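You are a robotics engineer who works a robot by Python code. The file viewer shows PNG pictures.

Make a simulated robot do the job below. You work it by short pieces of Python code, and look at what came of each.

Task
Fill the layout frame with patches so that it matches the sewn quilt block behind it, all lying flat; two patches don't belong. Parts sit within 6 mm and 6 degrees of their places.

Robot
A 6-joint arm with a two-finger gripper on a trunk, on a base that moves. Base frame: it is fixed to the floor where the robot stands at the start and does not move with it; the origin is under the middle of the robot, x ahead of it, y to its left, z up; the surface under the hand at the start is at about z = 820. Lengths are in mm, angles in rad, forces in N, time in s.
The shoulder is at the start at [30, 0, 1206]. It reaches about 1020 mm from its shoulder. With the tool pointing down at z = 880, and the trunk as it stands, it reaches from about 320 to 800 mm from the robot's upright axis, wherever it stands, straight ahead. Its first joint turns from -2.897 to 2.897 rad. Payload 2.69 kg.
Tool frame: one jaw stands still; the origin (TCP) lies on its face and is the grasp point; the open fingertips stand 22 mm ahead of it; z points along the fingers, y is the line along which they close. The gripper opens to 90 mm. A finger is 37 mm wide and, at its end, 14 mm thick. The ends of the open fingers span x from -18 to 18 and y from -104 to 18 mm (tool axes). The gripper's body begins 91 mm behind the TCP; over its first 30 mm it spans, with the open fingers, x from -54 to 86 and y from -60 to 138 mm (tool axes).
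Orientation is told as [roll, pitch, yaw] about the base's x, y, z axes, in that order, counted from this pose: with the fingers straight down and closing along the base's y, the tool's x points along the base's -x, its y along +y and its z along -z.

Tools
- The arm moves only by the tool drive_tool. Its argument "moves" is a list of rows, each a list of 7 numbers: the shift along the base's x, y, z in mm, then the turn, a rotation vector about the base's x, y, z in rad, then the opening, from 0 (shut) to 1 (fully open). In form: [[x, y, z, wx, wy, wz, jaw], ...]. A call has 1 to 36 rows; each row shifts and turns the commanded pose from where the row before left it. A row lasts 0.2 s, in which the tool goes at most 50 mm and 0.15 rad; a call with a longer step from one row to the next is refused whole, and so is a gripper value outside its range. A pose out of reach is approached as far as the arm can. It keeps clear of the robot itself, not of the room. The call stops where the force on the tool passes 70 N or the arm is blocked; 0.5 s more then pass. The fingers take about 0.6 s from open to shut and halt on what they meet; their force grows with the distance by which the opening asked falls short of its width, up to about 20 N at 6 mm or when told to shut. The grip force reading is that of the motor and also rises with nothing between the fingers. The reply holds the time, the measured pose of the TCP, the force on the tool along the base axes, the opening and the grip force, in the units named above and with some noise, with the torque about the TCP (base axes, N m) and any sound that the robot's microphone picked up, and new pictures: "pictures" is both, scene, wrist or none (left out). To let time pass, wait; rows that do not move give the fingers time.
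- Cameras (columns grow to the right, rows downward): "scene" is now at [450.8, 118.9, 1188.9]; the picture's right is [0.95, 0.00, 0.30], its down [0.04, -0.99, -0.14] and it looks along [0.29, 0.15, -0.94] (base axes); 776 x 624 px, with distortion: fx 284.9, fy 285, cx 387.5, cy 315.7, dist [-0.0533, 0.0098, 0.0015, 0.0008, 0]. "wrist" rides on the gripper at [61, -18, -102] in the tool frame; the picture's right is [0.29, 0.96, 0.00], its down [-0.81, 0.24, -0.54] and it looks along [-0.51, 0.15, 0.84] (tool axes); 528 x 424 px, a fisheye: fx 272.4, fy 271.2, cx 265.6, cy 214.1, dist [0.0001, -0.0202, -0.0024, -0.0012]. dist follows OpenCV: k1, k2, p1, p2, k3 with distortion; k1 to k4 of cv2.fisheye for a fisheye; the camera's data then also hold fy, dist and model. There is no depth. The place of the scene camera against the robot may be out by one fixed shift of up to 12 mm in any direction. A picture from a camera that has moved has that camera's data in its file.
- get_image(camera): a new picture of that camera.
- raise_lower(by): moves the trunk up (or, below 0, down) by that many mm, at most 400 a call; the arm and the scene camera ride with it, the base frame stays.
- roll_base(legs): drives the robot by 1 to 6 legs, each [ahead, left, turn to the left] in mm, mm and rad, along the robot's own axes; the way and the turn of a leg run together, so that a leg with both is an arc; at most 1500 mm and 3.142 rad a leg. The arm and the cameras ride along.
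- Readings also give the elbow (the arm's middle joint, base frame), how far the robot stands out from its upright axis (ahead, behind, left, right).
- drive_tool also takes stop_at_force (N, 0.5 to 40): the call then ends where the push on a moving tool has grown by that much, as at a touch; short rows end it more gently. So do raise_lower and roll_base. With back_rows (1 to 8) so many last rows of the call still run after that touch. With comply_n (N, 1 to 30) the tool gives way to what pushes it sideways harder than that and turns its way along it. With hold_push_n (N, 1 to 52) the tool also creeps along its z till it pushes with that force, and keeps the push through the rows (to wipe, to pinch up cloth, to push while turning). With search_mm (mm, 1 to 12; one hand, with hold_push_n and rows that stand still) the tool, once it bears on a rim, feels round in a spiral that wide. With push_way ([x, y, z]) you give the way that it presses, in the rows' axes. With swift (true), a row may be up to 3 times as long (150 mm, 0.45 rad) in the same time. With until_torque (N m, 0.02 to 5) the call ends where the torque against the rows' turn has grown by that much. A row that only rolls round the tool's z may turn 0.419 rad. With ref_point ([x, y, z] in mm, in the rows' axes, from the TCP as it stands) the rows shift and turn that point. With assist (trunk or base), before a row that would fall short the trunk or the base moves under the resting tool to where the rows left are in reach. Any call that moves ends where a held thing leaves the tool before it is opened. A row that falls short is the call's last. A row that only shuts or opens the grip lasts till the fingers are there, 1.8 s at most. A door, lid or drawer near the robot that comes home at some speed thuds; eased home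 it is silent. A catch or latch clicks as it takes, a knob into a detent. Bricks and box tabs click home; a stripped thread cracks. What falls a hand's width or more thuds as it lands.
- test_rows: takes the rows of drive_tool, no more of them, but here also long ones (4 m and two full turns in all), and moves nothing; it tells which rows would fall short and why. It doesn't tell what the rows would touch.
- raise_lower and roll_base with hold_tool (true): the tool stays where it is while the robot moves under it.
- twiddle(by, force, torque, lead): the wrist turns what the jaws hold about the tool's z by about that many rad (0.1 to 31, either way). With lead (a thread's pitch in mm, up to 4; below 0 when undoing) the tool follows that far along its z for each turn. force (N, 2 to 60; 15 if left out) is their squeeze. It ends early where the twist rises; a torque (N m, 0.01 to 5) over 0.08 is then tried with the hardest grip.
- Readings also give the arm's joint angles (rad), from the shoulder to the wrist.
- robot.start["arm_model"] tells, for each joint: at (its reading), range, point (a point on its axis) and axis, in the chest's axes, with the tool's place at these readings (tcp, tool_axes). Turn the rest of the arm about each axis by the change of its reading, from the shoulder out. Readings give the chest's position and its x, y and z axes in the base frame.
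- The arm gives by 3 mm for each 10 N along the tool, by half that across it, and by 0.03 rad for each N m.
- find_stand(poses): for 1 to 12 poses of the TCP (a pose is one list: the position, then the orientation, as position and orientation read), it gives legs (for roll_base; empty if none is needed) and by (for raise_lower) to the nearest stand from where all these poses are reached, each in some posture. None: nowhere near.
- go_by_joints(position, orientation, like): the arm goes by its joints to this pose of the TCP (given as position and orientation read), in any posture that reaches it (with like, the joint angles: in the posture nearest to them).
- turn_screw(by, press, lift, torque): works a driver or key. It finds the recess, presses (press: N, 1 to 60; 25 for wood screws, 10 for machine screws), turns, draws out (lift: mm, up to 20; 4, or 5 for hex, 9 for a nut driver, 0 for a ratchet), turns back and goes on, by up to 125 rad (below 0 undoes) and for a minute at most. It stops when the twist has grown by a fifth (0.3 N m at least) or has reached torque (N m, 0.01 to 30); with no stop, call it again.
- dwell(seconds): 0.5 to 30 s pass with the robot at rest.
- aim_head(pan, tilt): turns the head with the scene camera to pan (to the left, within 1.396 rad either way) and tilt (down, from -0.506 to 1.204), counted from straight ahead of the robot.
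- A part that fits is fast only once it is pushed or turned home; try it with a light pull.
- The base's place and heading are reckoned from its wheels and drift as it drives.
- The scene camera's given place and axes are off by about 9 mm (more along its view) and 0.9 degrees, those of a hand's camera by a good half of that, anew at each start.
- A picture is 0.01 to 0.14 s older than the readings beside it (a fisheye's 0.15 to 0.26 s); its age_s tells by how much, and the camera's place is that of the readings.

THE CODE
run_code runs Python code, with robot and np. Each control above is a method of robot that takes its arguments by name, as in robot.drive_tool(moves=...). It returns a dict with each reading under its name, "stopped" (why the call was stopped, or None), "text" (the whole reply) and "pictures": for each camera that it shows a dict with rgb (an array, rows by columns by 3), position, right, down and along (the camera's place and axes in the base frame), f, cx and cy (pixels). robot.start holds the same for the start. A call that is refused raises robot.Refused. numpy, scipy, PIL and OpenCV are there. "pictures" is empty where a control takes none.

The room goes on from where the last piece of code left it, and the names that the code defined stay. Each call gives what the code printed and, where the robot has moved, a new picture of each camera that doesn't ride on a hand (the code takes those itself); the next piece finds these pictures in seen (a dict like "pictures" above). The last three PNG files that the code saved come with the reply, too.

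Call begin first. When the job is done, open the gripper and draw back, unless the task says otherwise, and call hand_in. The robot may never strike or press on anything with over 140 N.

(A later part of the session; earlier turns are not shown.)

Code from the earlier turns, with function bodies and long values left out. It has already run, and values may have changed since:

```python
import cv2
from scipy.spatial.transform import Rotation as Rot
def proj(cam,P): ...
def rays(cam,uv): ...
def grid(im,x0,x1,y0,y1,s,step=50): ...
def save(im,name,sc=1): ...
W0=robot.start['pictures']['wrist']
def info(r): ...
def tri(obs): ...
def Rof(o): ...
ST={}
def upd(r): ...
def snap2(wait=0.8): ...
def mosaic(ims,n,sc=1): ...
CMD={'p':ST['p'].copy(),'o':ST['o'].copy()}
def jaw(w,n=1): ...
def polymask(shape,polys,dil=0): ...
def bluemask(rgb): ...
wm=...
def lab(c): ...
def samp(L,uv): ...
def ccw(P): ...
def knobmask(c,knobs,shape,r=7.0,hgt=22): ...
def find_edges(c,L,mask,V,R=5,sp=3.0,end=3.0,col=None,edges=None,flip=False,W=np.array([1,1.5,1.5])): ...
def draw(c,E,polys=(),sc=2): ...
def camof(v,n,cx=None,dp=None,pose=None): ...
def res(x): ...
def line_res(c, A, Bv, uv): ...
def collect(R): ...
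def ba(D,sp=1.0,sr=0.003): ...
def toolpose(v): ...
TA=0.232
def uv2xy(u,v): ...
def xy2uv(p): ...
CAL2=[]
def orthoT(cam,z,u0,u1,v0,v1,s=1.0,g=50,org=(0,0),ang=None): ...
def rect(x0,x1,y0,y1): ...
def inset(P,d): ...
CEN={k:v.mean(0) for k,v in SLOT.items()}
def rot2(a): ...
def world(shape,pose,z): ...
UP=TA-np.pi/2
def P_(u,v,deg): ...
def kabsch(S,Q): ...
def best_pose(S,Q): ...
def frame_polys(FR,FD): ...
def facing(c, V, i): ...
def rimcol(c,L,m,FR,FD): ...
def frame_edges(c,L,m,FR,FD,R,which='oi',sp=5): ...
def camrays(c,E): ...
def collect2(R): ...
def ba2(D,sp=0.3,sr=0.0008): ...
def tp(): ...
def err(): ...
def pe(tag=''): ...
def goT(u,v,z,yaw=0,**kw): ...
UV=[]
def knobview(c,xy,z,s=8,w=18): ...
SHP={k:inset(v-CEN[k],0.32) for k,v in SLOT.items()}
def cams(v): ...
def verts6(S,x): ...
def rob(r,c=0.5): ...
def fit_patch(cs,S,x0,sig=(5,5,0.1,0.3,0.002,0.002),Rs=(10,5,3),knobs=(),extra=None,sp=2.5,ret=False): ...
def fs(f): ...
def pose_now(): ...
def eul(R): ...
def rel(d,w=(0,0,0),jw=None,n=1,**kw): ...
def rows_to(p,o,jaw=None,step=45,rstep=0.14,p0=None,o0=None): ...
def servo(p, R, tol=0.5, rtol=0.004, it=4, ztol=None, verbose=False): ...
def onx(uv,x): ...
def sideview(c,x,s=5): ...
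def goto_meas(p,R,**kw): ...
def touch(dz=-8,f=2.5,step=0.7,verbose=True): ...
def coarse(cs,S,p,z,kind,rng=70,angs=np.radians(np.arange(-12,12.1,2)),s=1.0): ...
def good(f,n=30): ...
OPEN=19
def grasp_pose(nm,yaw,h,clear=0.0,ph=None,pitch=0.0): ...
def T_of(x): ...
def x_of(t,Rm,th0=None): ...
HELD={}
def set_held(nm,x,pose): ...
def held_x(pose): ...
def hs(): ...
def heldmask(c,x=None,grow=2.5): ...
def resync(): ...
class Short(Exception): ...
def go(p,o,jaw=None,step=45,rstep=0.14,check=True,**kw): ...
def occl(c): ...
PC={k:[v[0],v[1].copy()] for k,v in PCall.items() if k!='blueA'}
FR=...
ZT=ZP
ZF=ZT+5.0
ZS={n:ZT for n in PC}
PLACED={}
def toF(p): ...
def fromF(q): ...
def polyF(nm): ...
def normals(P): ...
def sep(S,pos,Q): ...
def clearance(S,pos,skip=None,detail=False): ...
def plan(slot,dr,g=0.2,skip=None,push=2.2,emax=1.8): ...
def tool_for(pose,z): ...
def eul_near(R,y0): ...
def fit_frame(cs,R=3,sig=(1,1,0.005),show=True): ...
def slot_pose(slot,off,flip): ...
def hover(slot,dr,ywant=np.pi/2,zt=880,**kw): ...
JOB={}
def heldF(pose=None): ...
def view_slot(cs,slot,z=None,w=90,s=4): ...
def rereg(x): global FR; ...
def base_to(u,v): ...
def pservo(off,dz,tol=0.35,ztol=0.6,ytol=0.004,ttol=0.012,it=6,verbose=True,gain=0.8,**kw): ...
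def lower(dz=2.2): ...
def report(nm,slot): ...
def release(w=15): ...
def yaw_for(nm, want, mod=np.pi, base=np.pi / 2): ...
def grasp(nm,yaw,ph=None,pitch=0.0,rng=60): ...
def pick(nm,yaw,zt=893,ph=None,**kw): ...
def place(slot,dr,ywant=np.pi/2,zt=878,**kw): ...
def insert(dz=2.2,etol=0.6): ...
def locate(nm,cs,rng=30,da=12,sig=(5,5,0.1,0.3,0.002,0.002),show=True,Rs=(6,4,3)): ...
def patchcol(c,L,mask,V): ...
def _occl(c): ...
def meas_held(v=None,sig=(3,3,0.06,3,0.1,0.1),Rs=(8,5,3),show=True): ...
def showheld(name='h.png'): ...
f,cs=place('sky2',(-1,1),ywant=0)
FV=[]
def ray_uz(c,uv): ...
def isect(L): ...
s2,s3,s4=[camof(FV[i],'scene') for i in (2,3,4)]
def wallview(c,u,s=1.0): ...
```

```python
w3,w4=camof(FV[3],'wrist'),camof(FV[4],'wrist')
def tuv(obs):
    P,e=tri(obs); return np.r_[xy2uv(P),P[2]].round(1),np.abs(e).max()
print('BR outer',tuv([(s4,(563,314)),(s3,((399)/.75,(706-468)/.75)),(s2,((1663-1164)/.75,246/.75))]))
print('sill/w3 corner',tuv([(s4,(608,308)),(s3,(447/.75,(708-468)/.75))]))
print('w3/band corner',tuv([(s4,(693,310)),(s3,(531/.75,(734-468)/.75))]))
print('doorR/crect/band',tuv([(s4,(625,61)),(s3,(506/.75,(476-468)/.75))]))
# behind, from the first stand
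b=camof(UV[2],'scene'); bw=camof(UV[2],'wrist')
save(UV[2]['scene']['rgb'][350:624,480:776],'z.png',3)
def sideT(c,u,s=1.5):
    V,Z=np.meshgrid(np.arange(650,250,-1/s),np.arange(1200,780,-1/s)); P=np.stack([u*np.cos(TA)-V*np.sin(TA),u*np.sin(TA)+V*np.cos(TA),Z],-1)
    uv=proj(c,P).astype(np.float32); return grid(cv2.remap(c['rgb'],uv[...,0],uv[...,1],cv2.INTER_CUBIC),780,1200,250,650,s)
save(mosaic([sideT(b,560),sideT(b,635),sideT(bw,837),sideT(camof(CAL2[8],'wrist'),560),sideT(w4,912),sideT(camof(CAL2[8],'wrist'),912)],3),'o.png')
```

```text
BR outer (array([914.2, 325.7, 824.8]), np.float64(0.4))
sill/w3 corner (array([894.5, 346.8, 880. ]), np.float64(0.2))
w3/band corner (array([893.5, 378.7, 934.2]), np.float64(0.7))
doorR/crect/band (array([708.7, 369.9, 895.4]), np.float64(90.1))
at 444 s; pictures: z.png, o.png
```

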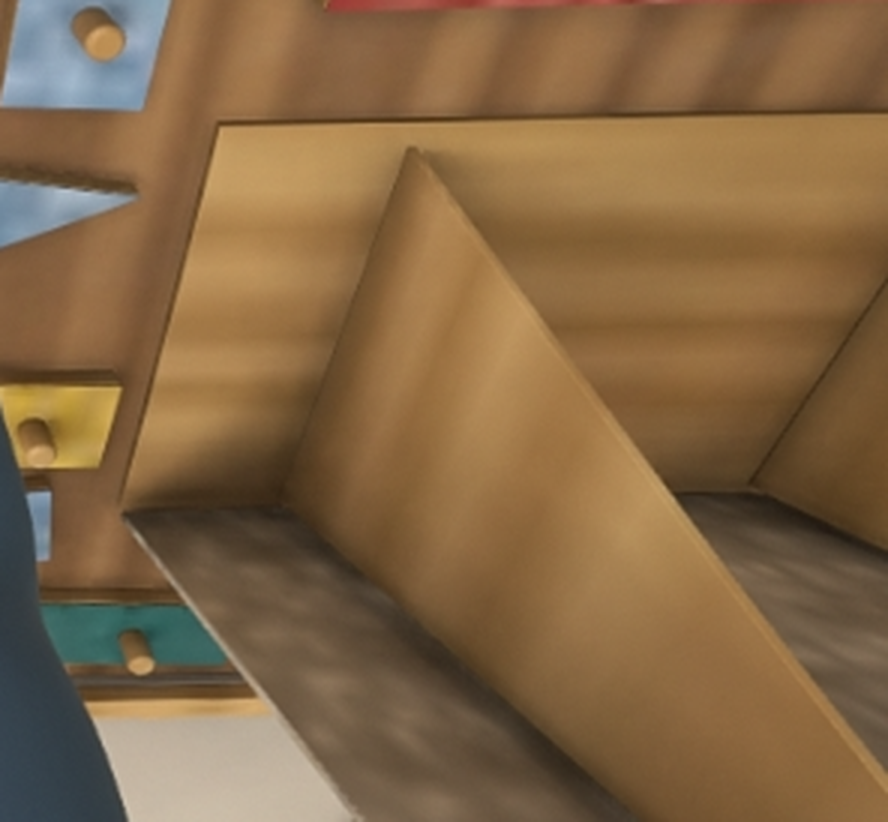

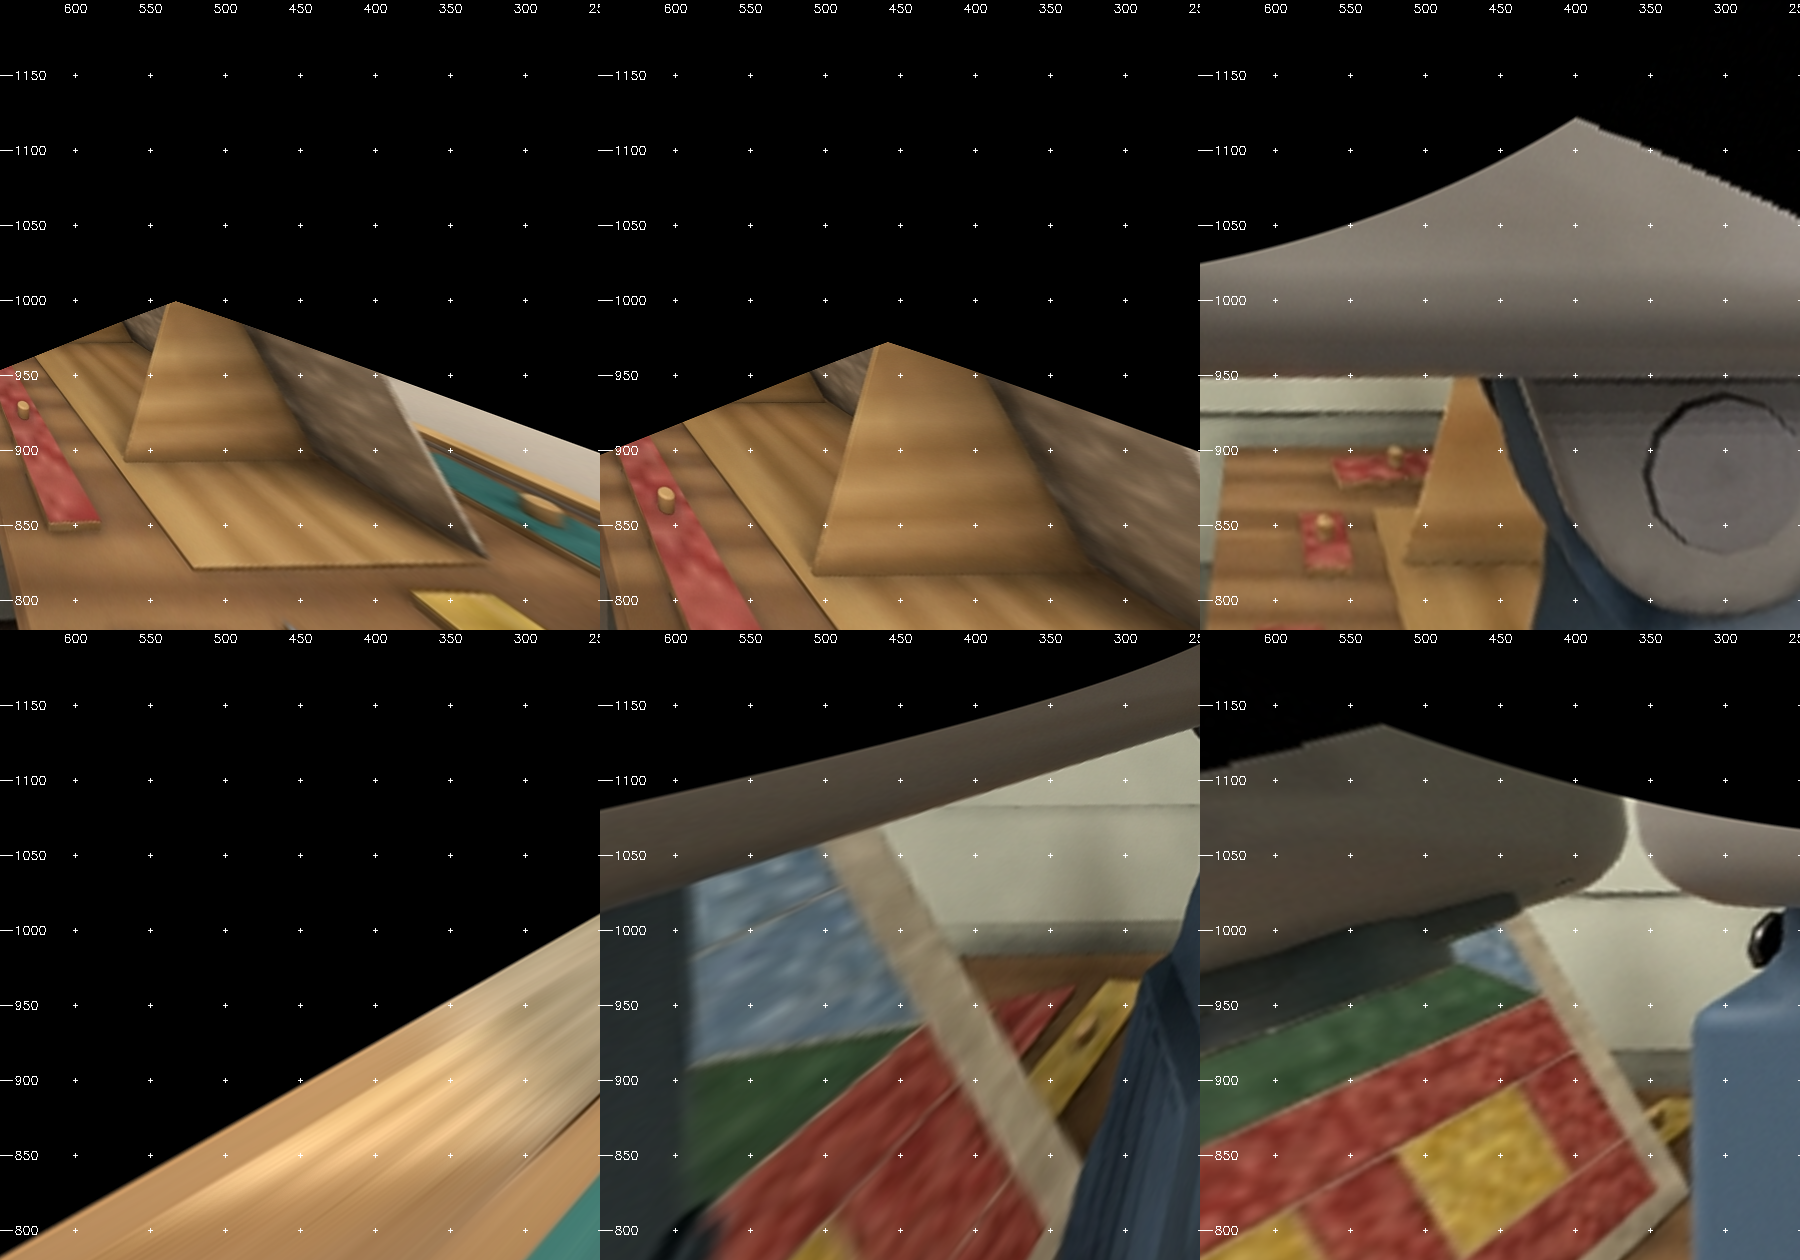

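```python
FR_S2=FR.copy()   # frame pose when the obstacles were measured
def to_map(P):
    P=np.asarray(P,float); d=FR_S2[2]-FR[2]; q=(P[...,:2]-FR[:2])@rot2(d).T+FR_S2[:2]; return np.concatenate([q@rot2(-TA).T,P[...,2:]],-1)
def from_map(u,v):
    d=FR[2]-FR_S2[2]; return rot2(d)@(uv2xy(u,v)-FR_S2[:2])+FR[:2]
def boxpts(x,y,z,st=14):
    g=[np.linspace(a,b,max(2,int((b-a)/st)+1)) for a,b in (x,y,z)]; return np.stack(np.meshgrid(*g),-1).reshape(-1,3)
HP={'fing':boxpts((-19,19),(-45,25),(-91,-5)),'body':np.r_[boxpts((-54,86),(-60,138),(-121,-91)),boxpts((-58,86),(-62,138),(-180,-121))],'head':boxpts((-54,54),(48,138),(-91,-38))}
def dpoly(p,V):
    V=np.array(V,float); 
    if not ccw(V): V=V[::-1]
    D=np.roll(V,-1,0)-V; r=p[:,None,:]-V; t=np.clip((r*D).sum(-1)/(D*D).sum(-1),0,1); d=np.linalg.norm(r-t[...,None]*D,axis=-1).min(1)
    return np.where(((r[...,0]*D[:,1]-r[...,1]*D[:,0])<=0).all(1),-d,d)
def dprism(P,u0,u1,V):
    a=np.maximum(u0-P[:,0],P[:,0]-u1); b=dpoly(P[:,1:],V); return np.hypot(np.maximum(a,0),np.maximum(b,0))+np.minimum(np.maximum(a,b),0)
def dobs(P):
    M=to_map(P); e=np.minimum(dprism(M,556,915,[(320,824),(328,820),(490,1098),(482,1104)]),np.minimum(dprism(M,624,638,[(325,820),(512,820),(447,1040)]),dprism(M,830,844,[(325,820),(512,820),(447,1040)])))
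    sign=dprism(M,660,1030,[(790,780),(1150,780),(1150,1080),(790,1080)])
    return {'easel':e,'wall':1032-0.013*M[:,1]-M[:,0],'table':np.where(M[:,0]>400,M[:,2]-841,999),'sign':sign}
def arm_pts(W,base,zs):
    b=np.array(base[:2]); d=W[:2]-b; r=np.linalg.norm(d); d/=r; a=np.array([r-28,W[2]-zs]); L=np.linalg.norm(a)
    if L>783: return None
    c=np.clip((408**2+L*L-376**2)/(2*408*L),-1,1); th=np.arctan2(a[1],a[0])+np.arccos(c); E=np.r_[b+d*(28+408*np.cos(th)),zs+408*np.sin(th)]; S=np.r_[b+28*d,zs]
    return np.r_[np.linspace(W,E,20),np.linspace(E,S,10)]
def clear(p,R,base=None,zs=None,detail=False):
    base=ST['r']['robot x, y, heading'] if base is None else base; zs=ST['r']['chest position'][2] if zs is None else zs; out={}
    for k,H in HP.items():
        for o,d in dobs(p+H@R.T).items():
            if not(k=='fing' and o=='table'): out[k+'-'+o]=d.min()
    A=arm_pts(p-238*R[:,2],base,zs)
    if A is None: out['reach']=-99
    else:
        for o,d in dobs(A).items(): out['arm-'+o]=d.min()-58
    k=min(out,key=out.get)
    return {k:round(float(v)) for k,v in sorted(out.items(),key=lambda t:t[1])[:3]} if detail else out[k]
PC['brownF']=['ch2',P_(968,330,92.5)]; PC['yelF']=['y2',P_(966,401,-1)]; PC['redF1']=['doorL',P_(964,91,84)]; PC['redF2']=['doorR',P_(968,502,99)]; PC['purple']=['door',P_(964,231,96)]
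PC['triF']=['triL',best_pose(SHP['triL'],np.array([uv2xy(*q) for q in [(989,-88),(893,-146),(948,-173)]]))]
for k in PC: ZS.setdefault(k,ZT)
for k in ('brownF','yelF','redF1','triF','roof','long1'):
    for i in (3,4,0): 
        if locate(k,cams(FV[i]),10,4,show=False): break
    print(k,xy2uv(PC[k][1]).round(1),np.degrees(PC[k][1][2]-UP).round(1),i)
def search(nm,base,pitches=(0,.1,-.1,.2,-.2,.3,-.3,.45,-.45,.6,-.6),ph=0.27):
    for pt in pitches:
        res=[(clear(*grasp_pose(nm,TA+y,0,0,ph,pt),base),y) for y in np.arange(-3.1,3.1,0.1)]; c,y=max(res)
        print('  ',nm,'pitch',pt,'yaw %.1f'%y,clear(*grasp_pose(nm,TA+y,0,0,ph,pt),base,detail=True))
search('redF1',uv2xy(200,100),(0,-.1,-.2)); search('brownF',uv2xy(210,200)); search('yelF',uv2xy(210,250)); search('redF2',uv2xy(140,600))
```

```text
brownF [968.2 331.3] 94.7 3
yelF [965.9 401.5] -2.2 3
redF1 [964.5  92. ] 83.5 3
triF [ 943.6 -134.8] 244.4 0
roof [855.7 151.8] 3.0 3
long1 [ 824.2 -142.2] -3.8 0
   redF1 pitch 0 yaw 0.0 {'body-wall': 7, 'arm-wall': 9, 'head-wall': 11}
   redF1 pitch -0.1 yaw 0.0 {'head-wall': 19, 'body-wall': 22, 'arm-wall': 34}
   redF1 pitch -0.2 yaw 0.0 {'head-wall': 27, 'body-wall': 33, 'head-table': 45}
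   brownF pitch 0 yaw 0.0 {'body-easel': -2, 'head-easel': -1, 'body-wall': 0}
   brownF pitch 0.1 yaw -3.1 {'body-wall': -15, 'body-easel': -3, 'head-wall': 12}
   brownF pitch -0.1 yaw 0.1 {'head-easel': -4, 'body-easel': -4, 'body-wall': 6}
   brownF pitch 0.2 yaw -3.1 {'body-easel': -5, 'body-wall': -4, 'arm-easel': 7}
   brownF pitch -0.2 yaw -0.2 {'body-easel': -4, 'head-wall': -1, 'head-easel': 0}
   brownF pitch 0.3 yaw -3.1 {'body-easel': -4, 'fing-easel': 3, 'arm-easel': 5}
   brownF pitch -0.3 yaw 0.4 {'head-easel': -4, 'body-easel': -4, 'body-wall': 7}
   brownF pitch 0.45 yaw -2.8 {'body-easel': -5, 'fing-easel': -4, 'body-wall': 10}
   brownF pitch -0.45 yaw 0.8 {'head-easel': -4, 'body-wall': -3, 'body-easel': 11}
   brownF pitch 0.6 yaw -2.8 {'body-easel': -4, 'fing-easel': -4, 'head-table': 15}
   brownF pitch -0.6 yaw 0.9 {'head-easel': -3, 'body-wall': 4, 'head-table': 15}
   yelF pitch 0 yaw 0.0 {'body-easel': -4, 'body-wall': 2, 'arm-wall': 4}
   yelF pitch 0.1 yaw 0.0 {'arm-wall': -21, 'body-wall': -21, 'head-wall': -9}
   yelF pitch -0.1 yaw -0.1 {'body-easel': -5, 'head-wall': 3, 'body-wall': 9}
   yelF pitch 0.2 yaw -2.7 {'body-wall': -36, 'arm-easel': -32, 'head-wall': -23}
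   yelF pitch -0.2 yaw -0.1 {'body-easel': -4, 'fing-easel': 9, 'head-wall': 13}
   yelF pitch 0.3 yaw -2.7 {'arm-easel': -26, 'body-wall': -21, 'head-wall': -13}
   yelF pitch -0.3 yaw 0.3 {'body-easel': -6, 'fing-easel': 0, 'head-easel': 4}
   yelF pitch 0.45 yaw -2.6 {'arm-easel': -10, 'head-wall': -9, 'body-wall': -8}
   yelF pitch -0.45 yaw 0.8 {'head-easel': -6, 'body-easel': -5, 'body-wall': -1}
   yelF pitch 0.6 yaw -2.6 {'body-easel': -7, 'arm-easel': -4, 'fing-easel': -3}
   yelF pitch -0.6 yaw 1.0 {'head-easel': -6, 'body-easel': -5, 'body-wall': -2}
   redF2 pitch 0 yaw -1.6 {'head-wall': -71, 'body-wall': -58, 'arm-easel': -40}
   redF2 pitch 0.1 yaw -3.0 {'body-wall': -27, 'body-easel': -4, 'head-wall': -3}
   redF2 pitch -0.1 yaw -0.4 {'arm-easel': -49, 'head-wall': -34, 'body-wall': -23}
   redF2 pitch 0.2 yaw -3.1 {'body-wall': -6, 'body-easel': -4, 'head-easel': -4}
   redF2 pitch -0.2 yaw 0.0 {'arm-easel': -40, 'body-easel': -4, 'head-wall': 18}
   redF2 pitch 0.3 yaw -3.1 {'head-easel': -4, 'body-easel': -4, 'body-wall': 5}
   redF2 pitch -0.3 yaw 0.2 {'arm-easel': -30, 'body-easel': -7, 'body-wall': 19}
   redF2 pitch 0.45 yaw -3.0 {'body-easel': -5, 'head-easel': -5, 'arm-easel': 2}
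   redF2 pitch -0.45 yaw 0.4 {'arm-easel': -16, 'body-easel': -7, 'head-easel': 20}
   redF2 pitch 0.6 yaw 2.5 {'body-easel': -6, 'body-wall': -5, 'head-easel': -5}
   redF2 pitch -0.6 yaw 0.5 {'body-easel': -7, 'arm-easel': -6, 'head-easel': 3}
at 444 s; pictures: none, as the robot has not moved
```

```python
def register(u=600,v=40,z=990,yaw=0.0):
    go(np.r_[uv2xy(u,v),z],(0,0,TA+yaw)); cs=cams(snap2()); x=fit_frame(cs,R=12,sig=(10,10,0.03)); rereg(x); return cs
go(np.r_[uv2xy(600,60),1000],(0,0,TA+0.3))
base_to(195,10); cs=register()
for sl,nm in PLACED.items(): locate(nm,cs,0,show=False); report(nm,sl)
y=TA+0.0
print(clear(*grasp_pose('triF',y,0,0),detail=True),clear(*grasp_pose('triF',y,45,2),detail=True))
f,cs=pick('triF',y); showheld()
```

```text
stopped None; time 446.6; position [634.5, 160.2, 999.3]; orientation [0.001, 0.009, 0.533]; ft_force [0.6, 0.6, 0.9]; grip_width 19.2; grasp_force 0.1; 
base [199.4   7.2] -0.0
frame shift [-0.25  0.59] deg 0.061 med 0.06 [108  92  87 146]
>> sky1 off [-0.89  0.55] deg -0.04 {'L': -0.04, 'T': 0.24, 'ch1': 0.38}
>> ch1 off [0.27 0.69] deg -0.31 {'T': 0.04, 'sky1': 1.69, 'sky2': 0.02}
>> sky2 off [-0.27  0.52] deg -0.07 {'T': 0.25, 'ch1': -0.0}
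{'body-wall': 31, 'arm-wall': 33, 'head-wall': 34} {'body-wall': 31, 'arm-wall': 33, 'head-wall': 34}
triF OK uv [ 944.39 -134.23] ang 244.47 z 827.64 tilt [-0. -0.] sd [0.1  0.08 0.1  0.15 0.11 0.11] med 0.07 inl 1.00 cnt [59 27 22] moved 0.05
tip height 0.85 width 10.2 force 20.2
held OK uv [ 943.81 -133.18] ang 242.25 z 841.83 tilt [-1.28 -0.79] sd [0.13 0.11 0.2  0.2  0.59 0.46] med 0.07 inl 1.00 cnt [39 24 17] | in hand t [ 0.61 -7.97 19.84] lean y 15.89 x 0.91 deg w 9.7
at 464 s; pictures: scene, h.png
```

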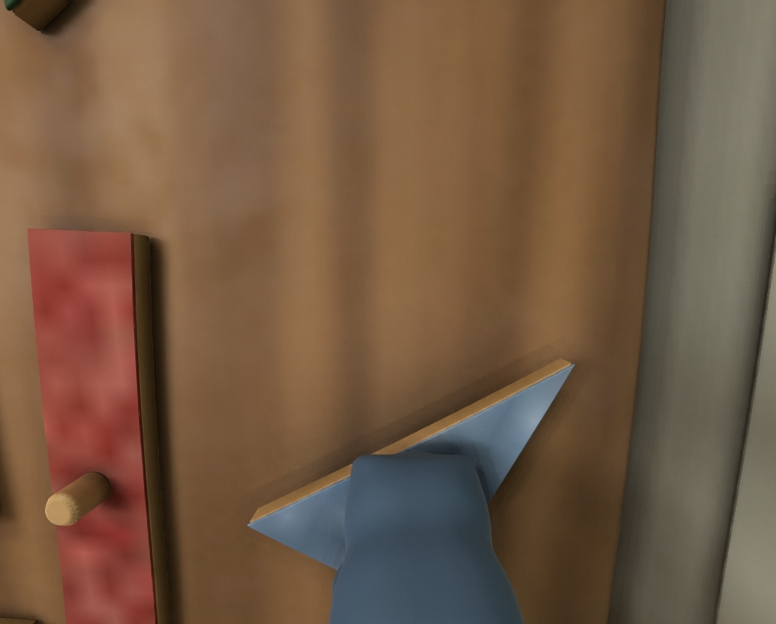

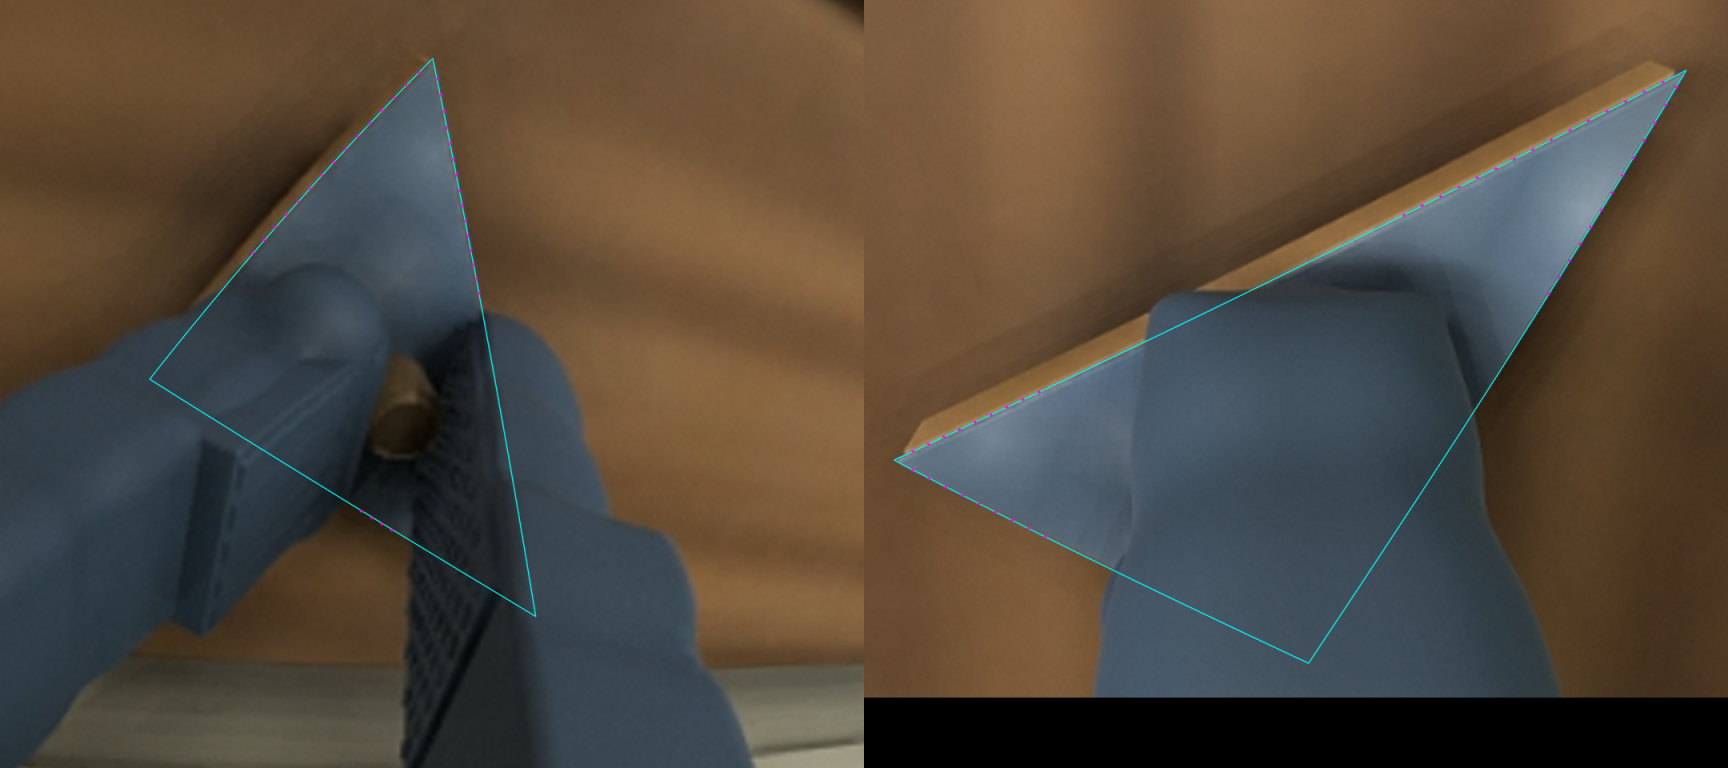

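```python
_go=go
class Tight(Exception): pass
def path_clear(p,o,n=8):
    p0,o0=CMD['p'],CMD['o']; c=[(clear(p0+(np.array(p)-p0)*t,Rof(o0+(np.array(o)-o0)*t)),t) for t in np.linspace(0,1,n+1)[1:]]; m,t=min(c)
    return m,clear(p0+(np.array(p)-p0)*t,Rof(o0+(np.array(o)-o0)*t),detail=True)
def go(p,o,margin=10,**kw):
    if np.isscalar(o): o=(0,0,o)
    m,d=path_clear(p,o)
    if m<margin: raise Tight(str(d))
    return _go(p,o,**kw)
def gm(u,v,z,ph=0.0,yaw=0.0,pitch=0.0,**kw): return go(np.r_[from_map(u,v),z],(ph,pitch,TA+yaw),**kw)
gm(935,-128,900,0.25,0); gm(720,20,905,0.27,0.3)
f,cs=place('triL',(-1,1),ywant=2.0)
for nm in ('blueA','brownR','blueB'): locate(nm,cs,0)
save(view_slot(cs,'triL'),'o.png')
```

```text
plan triL target [-0.6  0.9] {'L': 0.27, 'sky1': 0.28} entry [ 1.  -0.7] {'L': 1.87, 'sky1': 1.88}
held OK uv [666.79 148.18] ang 0.58 z 849.06 tilt [ 0.09 -0.67] sd [0.13 0.15 0.24 0.2  0.52 0.43] med 0.14 inl 1.00 cnt [43 22 24] | in hand t [ 0.52 -8.01 19.93] lean y 16.15 x 0.73 deg w 9.7
frame shift [-0.12  0.02] deg -0.001 med 0.08 [ 0  0 41 64]
entry [ 1.18 -1.43 -0.24 10.18 -0.1   0.28]
down  [ 0.79 -0.42 -0.17  2.63 -0.12  0.33]
home  False [ 0.17  1.02 -0.22  1.09 -0.19  0.45] [-2.23, -0.8, 2.42]
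open 14.5 [-1.67, -1.4, 0.81] [-0.03  1.   -0.21  0.89  0.06  0.16]
triF OK uv [668.79 151.28] ang 0.98 z 833.05 tilt [0.87 0.02] sd [0.16 0.11 0.19 0.24 0.71 0.45] med 0.10 inl 0.93 cnt [59 16 30] moved 0.82
frame shift [-0.08  0.05] deg -0.001 med 0.08 [ 0  0 48 74]
>> triL off [-0.53  1.45] deg 0.16 {'L': 0.25, 'sky1': -0.38}
blueA OK uv [724.31 125.83] ang 180.73 z 832.54 tilt [ 0.03 -0.06] sd [0.07 0.08 0.14 0.12 0.11 0.11] med 0.15 inl 0.96 cnt [48 16 26 26] moved 0.08
brownR OK uv [725.21  62.42] ang 0.90 z 832.34 tilt [ 0.01 -0.04] sd [0.13 0.1  0.35 0.16 0.11 0.11] med 0.08 inl 1.00 cnt [21 15  7 26] moved 1.82
blueB OK uv [725.74  -2.75] ang 0.70 z 832.70 tilt [ 0.03 -0.05] sd [0.33 0.18 0.31 0.27 0.11 0.11] med 0.12 inl 1.00 cnt [28  0 21 18] moved 0.37
at 495 s; pictures: scene, o.png
```

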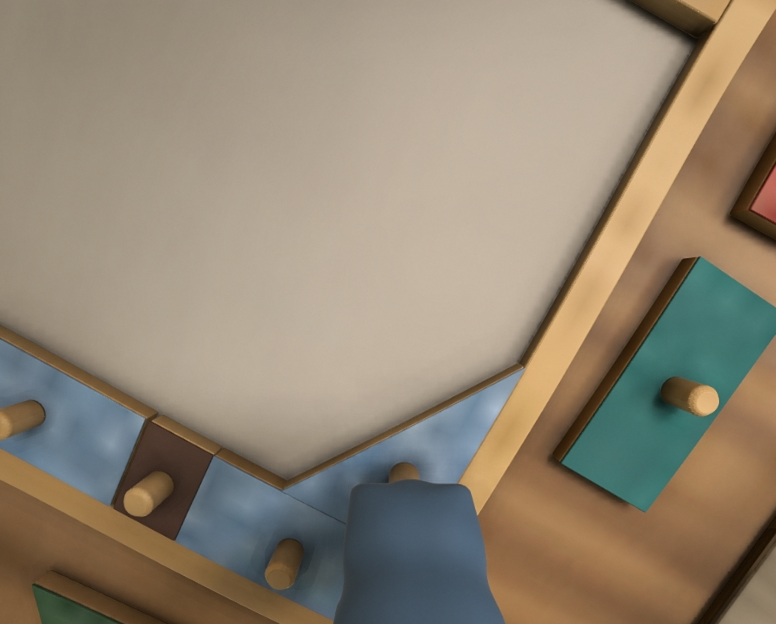

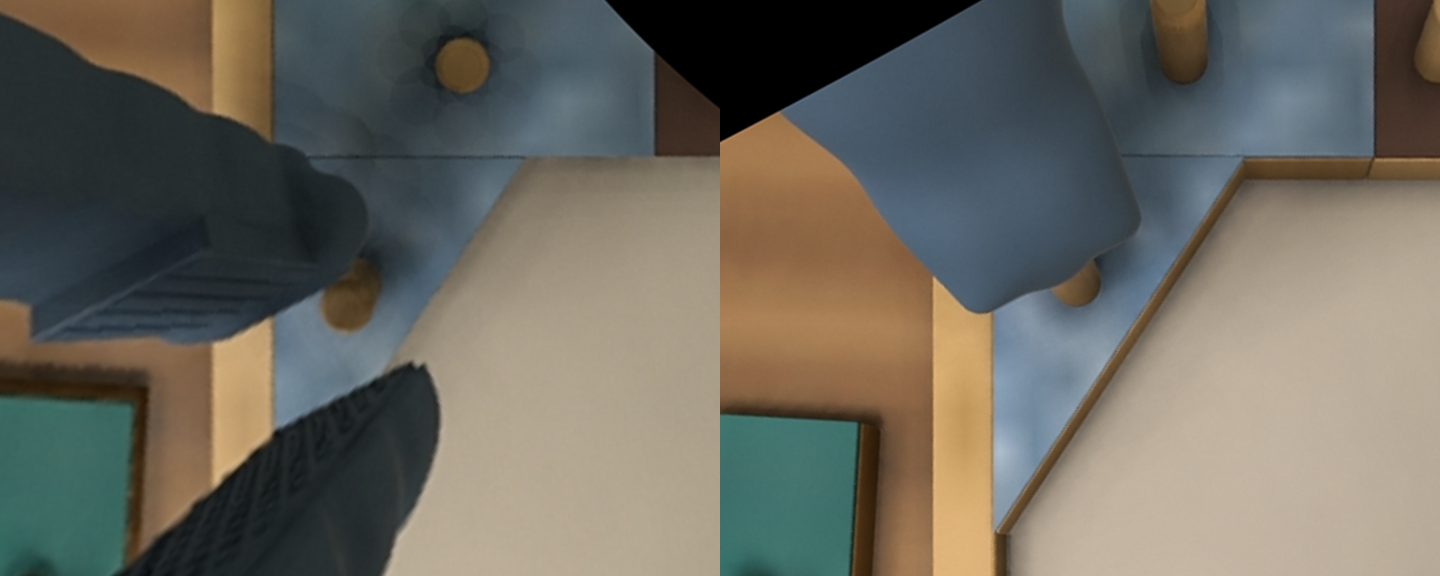

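```python
def pservo(off,dz,tol=0.35,ztol=0.6,ytol=0.004,ttol=0.012,it=6,verbose=True,gain=0.8,fmax=1.6,X=None,z0=None,**kw):
    X=slot_pose(JOB['slot'],off,JOB['flip']) if X is None else X; t,Rm=T_of(np.r_[X,(ZF if z0 is None else z0)+dz,0,0])
    for k in range(it+1):
        q,Q=pose_now(); tc=q+Q@HELD['t']; e=t-tc; w=Rot.from_matrix(Rm@(Q@HELD['R']).T).as_rotvec(); Fm=np.array(ST['r']['mean force'])
        if verbose: print('   ',heldF((q,Q)),Fm)
        eF=rot2(-FR[2])@e[:2]; FF=rot2(-FR[2])@Fm[:2]
        blocked=(np.abs(FF)>fmax)&(FF*eF<0); eF[blocked]=0; e[:2]=rot2(FR[2])@eF
        if blocked.any(): w[2]=0
        if (np.abs(eF).max()<tol and abs(e[2])<ztol and abs(w[2])<ytol and np.linalg.norm(w[:2])<ttol) or k==it: break
        if np.linalg.norm(w[:2])<ttol*0.7: w[:2]=0
        if abs(w[2])<ytol*0.7: w[2]=0
        g=1.0 if np.linalg.norm(e)>2.5 else gain; w=w*g
        d=e*g+np.cross(w,q-tc)
        if np.linalg.norm(d)<0.7 and np.linalg.norm(w)<0.002 and k>0: d=d*min(0.7/max(np.linalg.norm(d),1e-6),2)
        r=rel(d,w,**kw)
        if r['stopped']: return False
    return k<it or (np.abs(eF).max()<tol*1.5 and abs(e[2])<ztol*1.5)
def putdown(X,z0,zt=880,ywant=None):
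    nm=HELD['nm']; x=held_x(tp())
    if x[3]<zt-3: rel((0,0,zt-x[3]))
    p,R=tool_for(X,zt); o=eul_near(R,CMD['o'][2] if ywant is None else TA+ywant); go(p,o)
    p,R=tool_for(X,z0+12); go(p,o); pservo(None,12,1.2,1.5,0.015,0.015,2,False,X=X,z0=z0)
    q,Q=tp(); r=rel((0,0,z0+2.2-(q+Q@HELD['t'])[2]),n=6,stop_at_force=3); assert not r['stopped'],'blocked'
    pservo(None,2.2,1.2,0.8,0.015,0.015,2,False,X=X,z0=z0)
    x=held_x(tp()); jaw(15,1); upd(robot.dwell(seconds=0.5)); PC[nm][1]=x[:3].copy(); ZS[nm]=z0; HELD.clear()
    rel((0,0,6),n=2); rel((0,0,22),jw=OPEN); cs=cams(snap2()); f=locate(nm,cs,0,sig=(2,2,0.05,1.5,0.03,0.03),Rs=(6,3)); return f,cs
f,cs=pick('roof',yaw_for('roof',np.pi/2)); assert f
X=fromF(np.r_[CEN['roof']+[-4,-25],0]); f,cs=putdown(X,ZF)
```

```text
roof OK uv [856.23 152.49] ang 3.08 z 827.49 tilt [-0.04 -0.05] sd [0.04 0.09 0.03 0.06 0.04 0.07] med 0.08 inl 1.00 cnt [122  70  77  83] moved 0.21
tip height 0.62 width 11.0 force 19.7
held OK uv [853.56 151.81] ang 2.98 z 840.96 tilt [-0.05 -0.3 ] sd [0.03 0.1  0.03 0.06 0.05 0.11] med 0.07 inl 1.00 cnt [127  59  33  73] | in hand t [-0.42 -8.33 20.3 ] lean y 14.67 x -0.01 deg w 11.0
STOPPED stopped in row 5: the held thing left the tool; the commanded pose is now the measured one
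Traceback (most recent call last):
  File "code55", line 29, in <module>
    X=fromF(np.r_[CEN['roof']+[-4,-25],0]); f,cs=putdown(X,ZF)
                                                 ~~~~~~~^^^^^^
  File "code55", line 24, in putdown
    q,Q=tp(); r=rel((0,0,z0+2.2-(q+Q@HELD['t'])[2]),n=6,stop_at_force=3); assert not r['stopped'],'blocked'
                                                                                 ^^^^^^^^^^^^^^^^
AssertionError: blocked
at 514 s; pictures: scene
```

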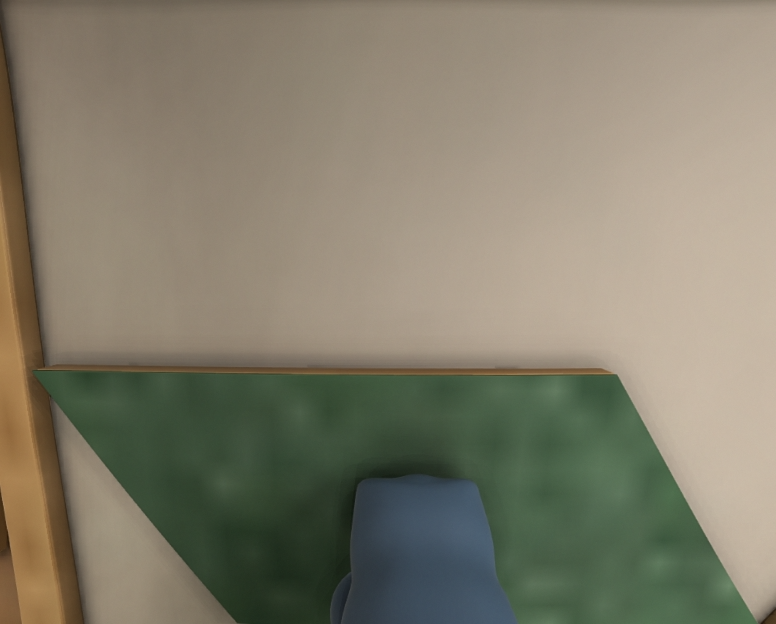

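```python
info(ST['r']); print(ST['r']['text'][-300:]); x=held_x(tp()); print('expected z',x[3]-ZF)
PC['roof'][1]=x[:3].copy(); ZS['roof']=ZF; HELD.clear()
rel((0,0,30)); jaw(OPEN,1); rel((0,0,40))
cs=cams(snap2()); f=locate('roof',cs,10,4,sig=(5,5,0.05,3,0.05,0.05)); print(toF(PC['roof'][1])-np.r_[CEN['roof'],0])
save(view_slot(cs,'roof',w=170,s=2.3),'o.png')
```

```text
stopped stopped in row 5: the held thing left the tool; the commanded pose is now the measured one; time 514.2; position [613.1, 126.7, 859.7]; orientation [0.261, -0.002, 1.822]; ft_force [0.1, 0.5, 0.2]; grip_width 0.2; grasp_force 15.9; 
3, 53.0, -0.0]
stands out: [538.0, 270.0, 270.0, 270.0]
chest position: [193.0, 57.4, 1205.5]
chest axes: [[1.0, 0.0019, -0.0031], [-0.0019, 1.0, -0.0005], [0.0031, 0.0005, 1.0]]
head pan, tilt: [0.002, 0.361]
stopped in row 5: the held thing left the tool; the commanded pose is now the measured one
expected z 5.3754079845707565
roof OK uv [628.5  -16.85] ang 1.06 z 832.35 tilt [-0.17 -0.15] sd [0.05 0.12 0.04 0.09 0.08 0.15] med 0.14 inl 0.98 cnt [127  76  73  60] moved 0.06
[ -3.67135142 -25.2610091    0.00403722]
at 517 s; pictures: scene, o.png
```

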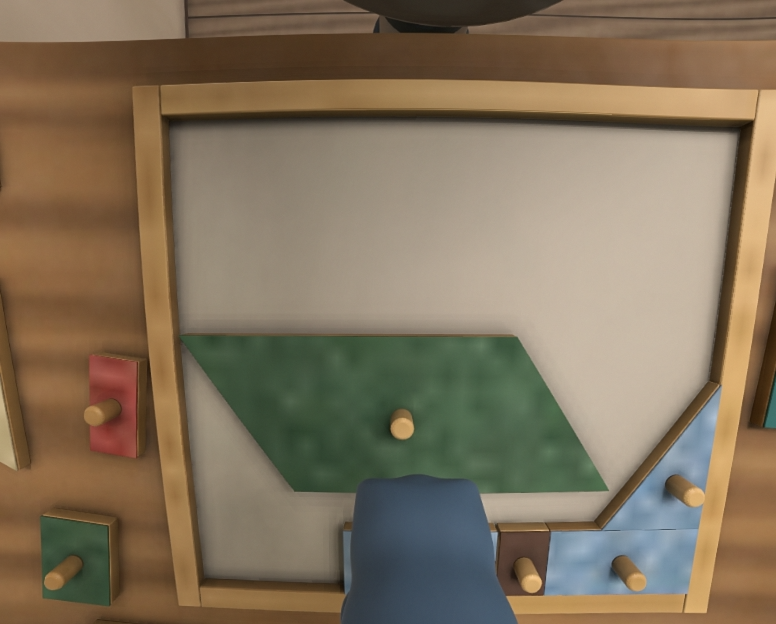

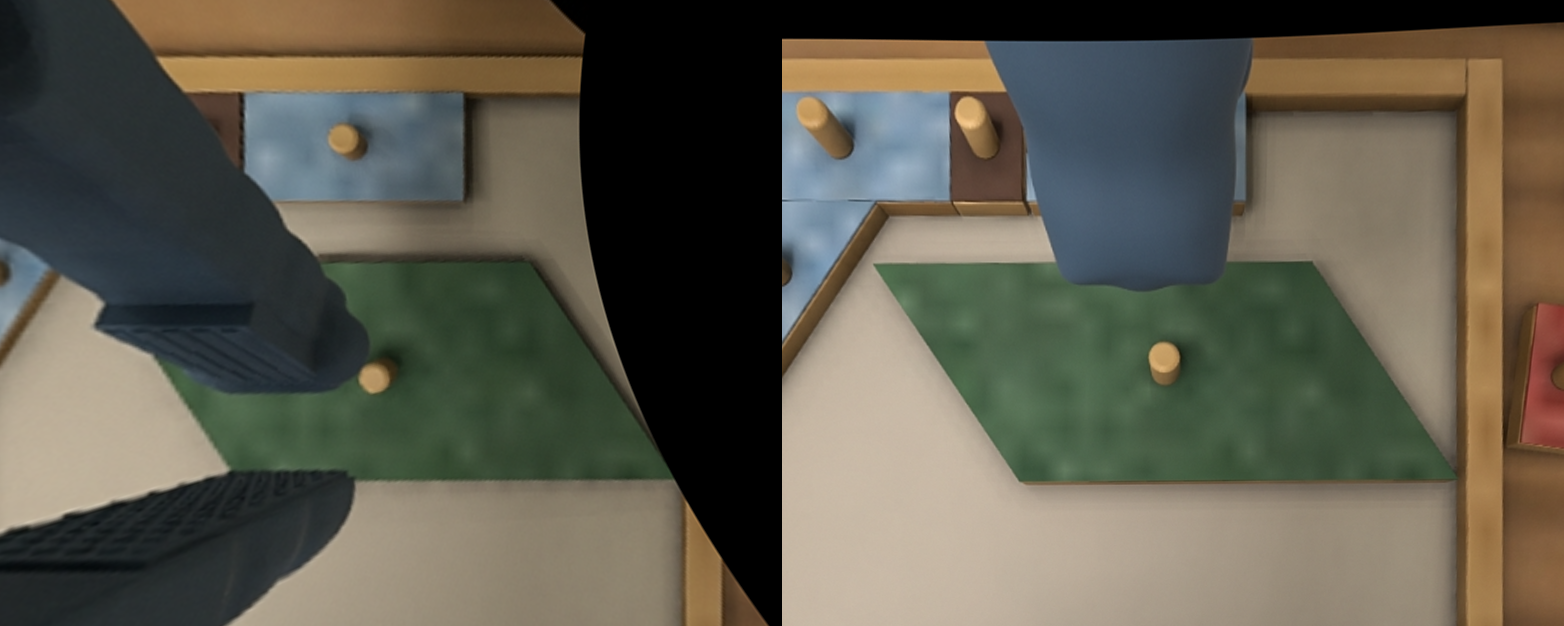

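```python
PH=0.33; OPEN=16
wm[15]=wm[12]*(11/14)+wm[26]*(3/14)
def tip_pose(xy,z,ph,yaw,pitch=0.0):
    R=Rof((ph,pitch,TA+yaw)); return np.r_[xy,z]-22*R[:,2],R
def dsearch(uvs,base,phs=(0.4,0.55,0.7,0.85),pts=(0,)):
    for ph in phs:
      for pt in pts:
        res=[(min(clear(*tip_pose(from_map(*q),840,ph,y,pt),from_map(*base)) for q in uvs),y) for y in np.arange(-3.1,3.9,0.1)]; c,y=max(res)
        print('  roll',ph,'pitch',pt,'yaw %.1f'%y,[clear(*tip_pose(from_map(*q),840,ph,y,pt),from_map(*base),detail=True) for q in uvs])
print('purple'); dsearch([(964,231),(964,198)],(200,100),(0.3,0.5))
print('brown'); dsearch([(968,331),(960,287),(870,287)],(200,150))
print('yellow'); dsearch([(966,401),(966,287),(870,287)],(200,150))
print('redF2'); dsearch([(968,502),(960,595)],(140,650),(0.55,0.7,0.85,1.0),(0,0.15))
```

```text
purple
  roll 0.3 pitch 0 yaw 0.0 [{'body-wall': 6, 'arm-wall': 8, 'head-wall': 9}, {'body-wall': 6, 'arm-wall': 9, 'head-wall': 10}]
  roll 0.5 pitch 0 yaw 0.0 [{'body-wall': 6, 'arm-wall': 9, 'head-wall': 10}, {'body-wall': 7, 'arm-wall': 9, 'head-wall': 10}]
brown
  roll 0.4 pitch 0 yaw 0.0 [{'head-easel': -1, 'body-wall': 1, 'arm-wall': 3}, {'head-easel': 1, 'body-wall': 9, 'arm-wall': 12}, {'head-easel': 1, 'fing-easel': 43, 'body-easel': 44}]
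  roll 0.55 pitch 0 yaw 0.0 [{'head-easel': -1, 'body-wall': 1, 'arm-wall': 4}, {'body-wall': 10, 'arm-wall': 12, 'head-wall': 13}, {'head-easel': 24, 'fing-easel': 48, 'body-table': 64}]
  roll 0.7 pitch 0 yaw 0.0 [{'body-wall': 2, 'arm-wall': 4, 'head-wall': 5}, {'body-wall': 10, 'arm-wall': 13, 'head-wall': 13}, {'head-easel': 46, 'body-table': 47, 'fing-easel': 53}]
  roll 0.85 pitch 0 yaw 0.0 [{'body-wall': 2, 'arm-wall': 4, 'head-wall': 5}, {'body-wall': 10, 'arm-wall': 13, 'head-wall': 14}, {'body-table': 29, 'fing-easel': 58, 'head-easel': 68}]
yellow
  roll 0.4 pitch 0 yaw 0.0 [{'body-easel': -4, 'head-easel': -1, 'body-wall': 2}, {'head-easel': 1, 'body-wall': 3, 'arm-wall': 6}, {'head-easel': 1, 'fing-easel': 43, 'body-easel': 44}]
  roll 0.55 pitch 0 yaw 0.0 [{'head-easel': -2, 'body-easel': -2, 'body-wall': 2}, {'body-wall': 4, 'arm-wall': 6, 'head-wall': 7}, {'head-easel': 24, 'fing-easel': 48, 'body-table': 64}]
  roll 0.7 pitch 0 yaw 0.0 [{'head-easel': -3, 'body-easel': -3, 'body-wall': 3}, {'body-wall': 4, 'arm-wall': 7, 'head-wall': 7}, {'head-easel': 46, 'body-table': 47, 'fing-easel': 53}]
  roll 0.85 pitch 0 yaw 0.0 [{'head-easel': -3, 'body-wall': 3, 'arm-wall': 6}, {'body-wall': 4, 'arm-wall': 7, 'head-wall': 8}, {'body-table': 29, 'fing-easel': 58, 'head-easel': 68}]
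redF2
  roll 0.55 pitch 0 yaw -1.6 [{'arm-easel': -33, 'head-wall': -31, 'body-easel': -6}, {'head-wall': -24, 'body-wall': 2, 'arm-easel': 54}]
  roll 0.55 pitch 0.15 yaw -3.0 [{'body-wall': -9, 'head-easel': 0, 'body-easel': 1}, {'body-wall': -3, 'arm-sign': 7, 'head-wall': 19}]
  roll 0.7 pitch 0 yaw -1.7 [{'head-wall': -16, 'arm-easel': -14, 'body-easel': -6}, {'head-wall': -10, 'body-wall': 20, 'body-table': 47}]
  roll 0.7 pitch 0.15 yaw 3.8 [{'head-wall': -9, 'body-wall': -9, 'body-easel': -3}, {'head-wall': -3, 'body-wall': -2, 'body-sign': 13}]
  roll 0.85 pitch 0 yaw -1.9 [{'head-wall': -4, 'body-easel': -3, 'body-wall': 23}, {'head-wall': 3, 'body-table': 29, 'body-wall': 29}]
  roll 0.85 pitch 0.15 yaw -2.4 [{'head-wall': 3, 'body-easel': 5, 'head-easel': 5}, {'body-sign': 4, 'head-wall': 10, 'arm-sign': 10}]
  roll 1.0 pitch 0 yaw -2.1 [{'head-wall': 9, 'body-table': 10, 'body-easel': 16}, {'body-table': 10, 'head-wall': 16, 'body-sign': 18}]
  roll 1.0 pitch 0.15 yaw -2.1 [{'body-table': 1, 'body-easel': 4, 'head-easel': 6}, {'body-table': 1, 'body-sign': 26, 'head-wall': 28}]
at 517 s; pictures: none, as the robot has not moved
```

```python
def drawbox(im,c,x,y,z,col,sc):
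    C=np.array([[a,b,d] for a in x for b in y for d in z],float)
    for i in range(8):
        for j in range(i):
            if (C[i]!=C[j]).sum()==1:
                u=proj(c,np.linspace(C[i],C[j],40)); u=u[u[:,0]>-9000]
                if len(u)>1: cv2.polylines(im,[np.int32(u*sc)],False,col,1,cv2.LINE_AA)
ims=[]
for rgb in (W0['rgb'],FV[3]['wrist']['rgb']):
    im=cv2.resize((255*(rgb/255.)**0.6).astype(np.uint8),None,fx=1.8,fy=1.8); ct=camof(FV[3],'wrist',pose=(np.zeros(3),np.eye(3)))
    drawbox(im,ct,(-54,54),(48,138),(-91,-38),(255,0,0),1.8); drawbox(im,ct,(-54,54),(-60,138),(-121,-91),(0,255,0),1.8); ims.append(im)
save(mosaic(ims,2),'o.png')
TIPS=np.array([(s*a,b,c) for s in(1,-1) for a,b,c in[(15,0,22),(15,14,21),(17,-19.5,7.5),(17,-2,9)]],float)
def low_pose(xy,z,o):
    R=Rof((o[0],o[1],TA+o[2])); W=TIPS@R.T; k=np.argmin(W[:,2]); return np.r_[xy,z]-W[k],R,k
from scipy.optimize import minimize
def osearch(uvs,z,base,n=250,y0=0):
    b=from_map(*base); rs=np.random.RandomState(1)
    def cost(o):
        if not(-0.6<o[0]<1.1 and abs(o[1])<1.2): return 999
        return -min(clear(*low_pose(from_map(*q),z,o)[:2],b) for q in uvs)
    O=np.c_[rs.uniform(-.3,1,n),rs.uniform(-1,1,n),rs.uniform(-3.2,3.2,n)]; c=np.array([cost(o) for o in O]); out=[]
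    for i in np.argsort(c)[:4]:
        f=minimize(cost,O[i],method='Nelder-Mead',options=dict(maxfev=110,initial_simplex=O[i]+np.r_[np.zeros((1,3)),np.eye(3)*0.15])); p,R,k=low_pose(from_map(*uvs[0]),z,f.x)
        print('  ',f.x.round(2),TIPS[k],clear(p,R,b,detail=True))
print('brown'); osearch([(968,331)],840,(200,150))
print('yellow knob'); osearch([(966,401)],840,(200,150))
print('yellow corner'); osearch([(960,384)],828,(200,150))
print('red knob'); osearch([(968,502)],840,(140,650))
print('red end'); osearch([(960,540)],828,(140,650))
```

```text
brown
   [0.99 0.   0.  ] [-17.  -19.5   7.5] {'body-wall': 19, 'body-table': 19, 'fing-easel': 19}
   [ 0.91 -0.24 -0.1 ] [ 17.  -19.5   7.5] {'head-wall': 10, 'body-wall': 10, 'head-easel': 10}
   [ 0.56  0.97 -2.16] [-17.  -19.5   7.5] {'head-wall': 3, 'body-table': 4, 'fing-easel': 4}
   [0.51 0.03 0.06] [-15.   0.  22.] {'head-easel': -1, 'arm-wall': 4, 'body-wall': 5}
yellow knob
   [ 0.63  0.05 -0.03] [-15.   0.  22.] {'body-easel': -3, 'head-easel': -3, 'body-wall': 7}
   [1.05 0.02 0.05] [-17.  -19.5   7.5] {'head-easel': 4, 'arm-wall': 11, 'body-table': 13}
   [ 1.05 -0.13 -0.24] [ 17.  -19.5   7.5] {'head-easel': 3, 'head-wall': 3, 'body-table': 4}
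   [ 0.48  0.04 -0.03] [-15.   0.  22.] {'body-easel': -4, 'head-easel': -2, 'body-wall': 6}
yellow corner
   [ 1.03  0.   -0.07] [-17.  -19.5   7.5] {'head-easel': 3, 'body-table': 3, 'fing-easel': 5}
   [-0.01 -0.13  0.08] [15.  0. 22.] {'body-easel': -4, 'head-wall': 9, 'body-wall': 9}
   [ 0.92 -0.06 -0.07] [ 17.  -19.5   7.5] {'head-easel': 1, 'head-wall': 1, 'body-wall': 6}
   [ 0.6  0.1 -0. ] [-15.   0.  22.] {'body-easel': -4, 'head-easel': -4, 'body-wall': -1}
red knob
   [ 0.7   0.53 -2.69] [-17.  -19.5   7.5] {'body-easel': -3, 'head-easel': -3, 'body-table': 22}
   [ 1.02  0.25 -2.37] [-17.  -19.5   7.5] {'body-table': 6, 'head-wall': 6, 'head-easel': 6}
   [ 0.57  0.72 -3.21] [-15.   0.  22.] {'head-easel': -5, 'body-easel': -5, 'body-wall': 15}
   [ 1.01  0.26 -2.53] [-17.  -19.5   7.5] {'body-table': 8, 'head-easel': 8, 'head-wall': 8}
red end
   [ 0.71  0.44 -2.9 ] [-17.  -19.5   7.5] {'body-table': 15, 'body-easel': 15, 'body-wall': 15}
   [ 0.68  0.39 -2.83] [-17.  -19.5   7.5] {'body-table': 20, 'body-wall': 20, 'body-easel': 20}
   [ 0.68  0.39 -2.83] [-17.  -19.5   7.5] {'body-table': 20, 'body-wall': 20, 'body-easel': 20}
   [ 0.97  0.02 -1.64] [-17.  -19.5   7.5] {'head-wall': 8, 'body-table': 8, 'body-easel': 9}
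at 517 s; pictures: o.png
```

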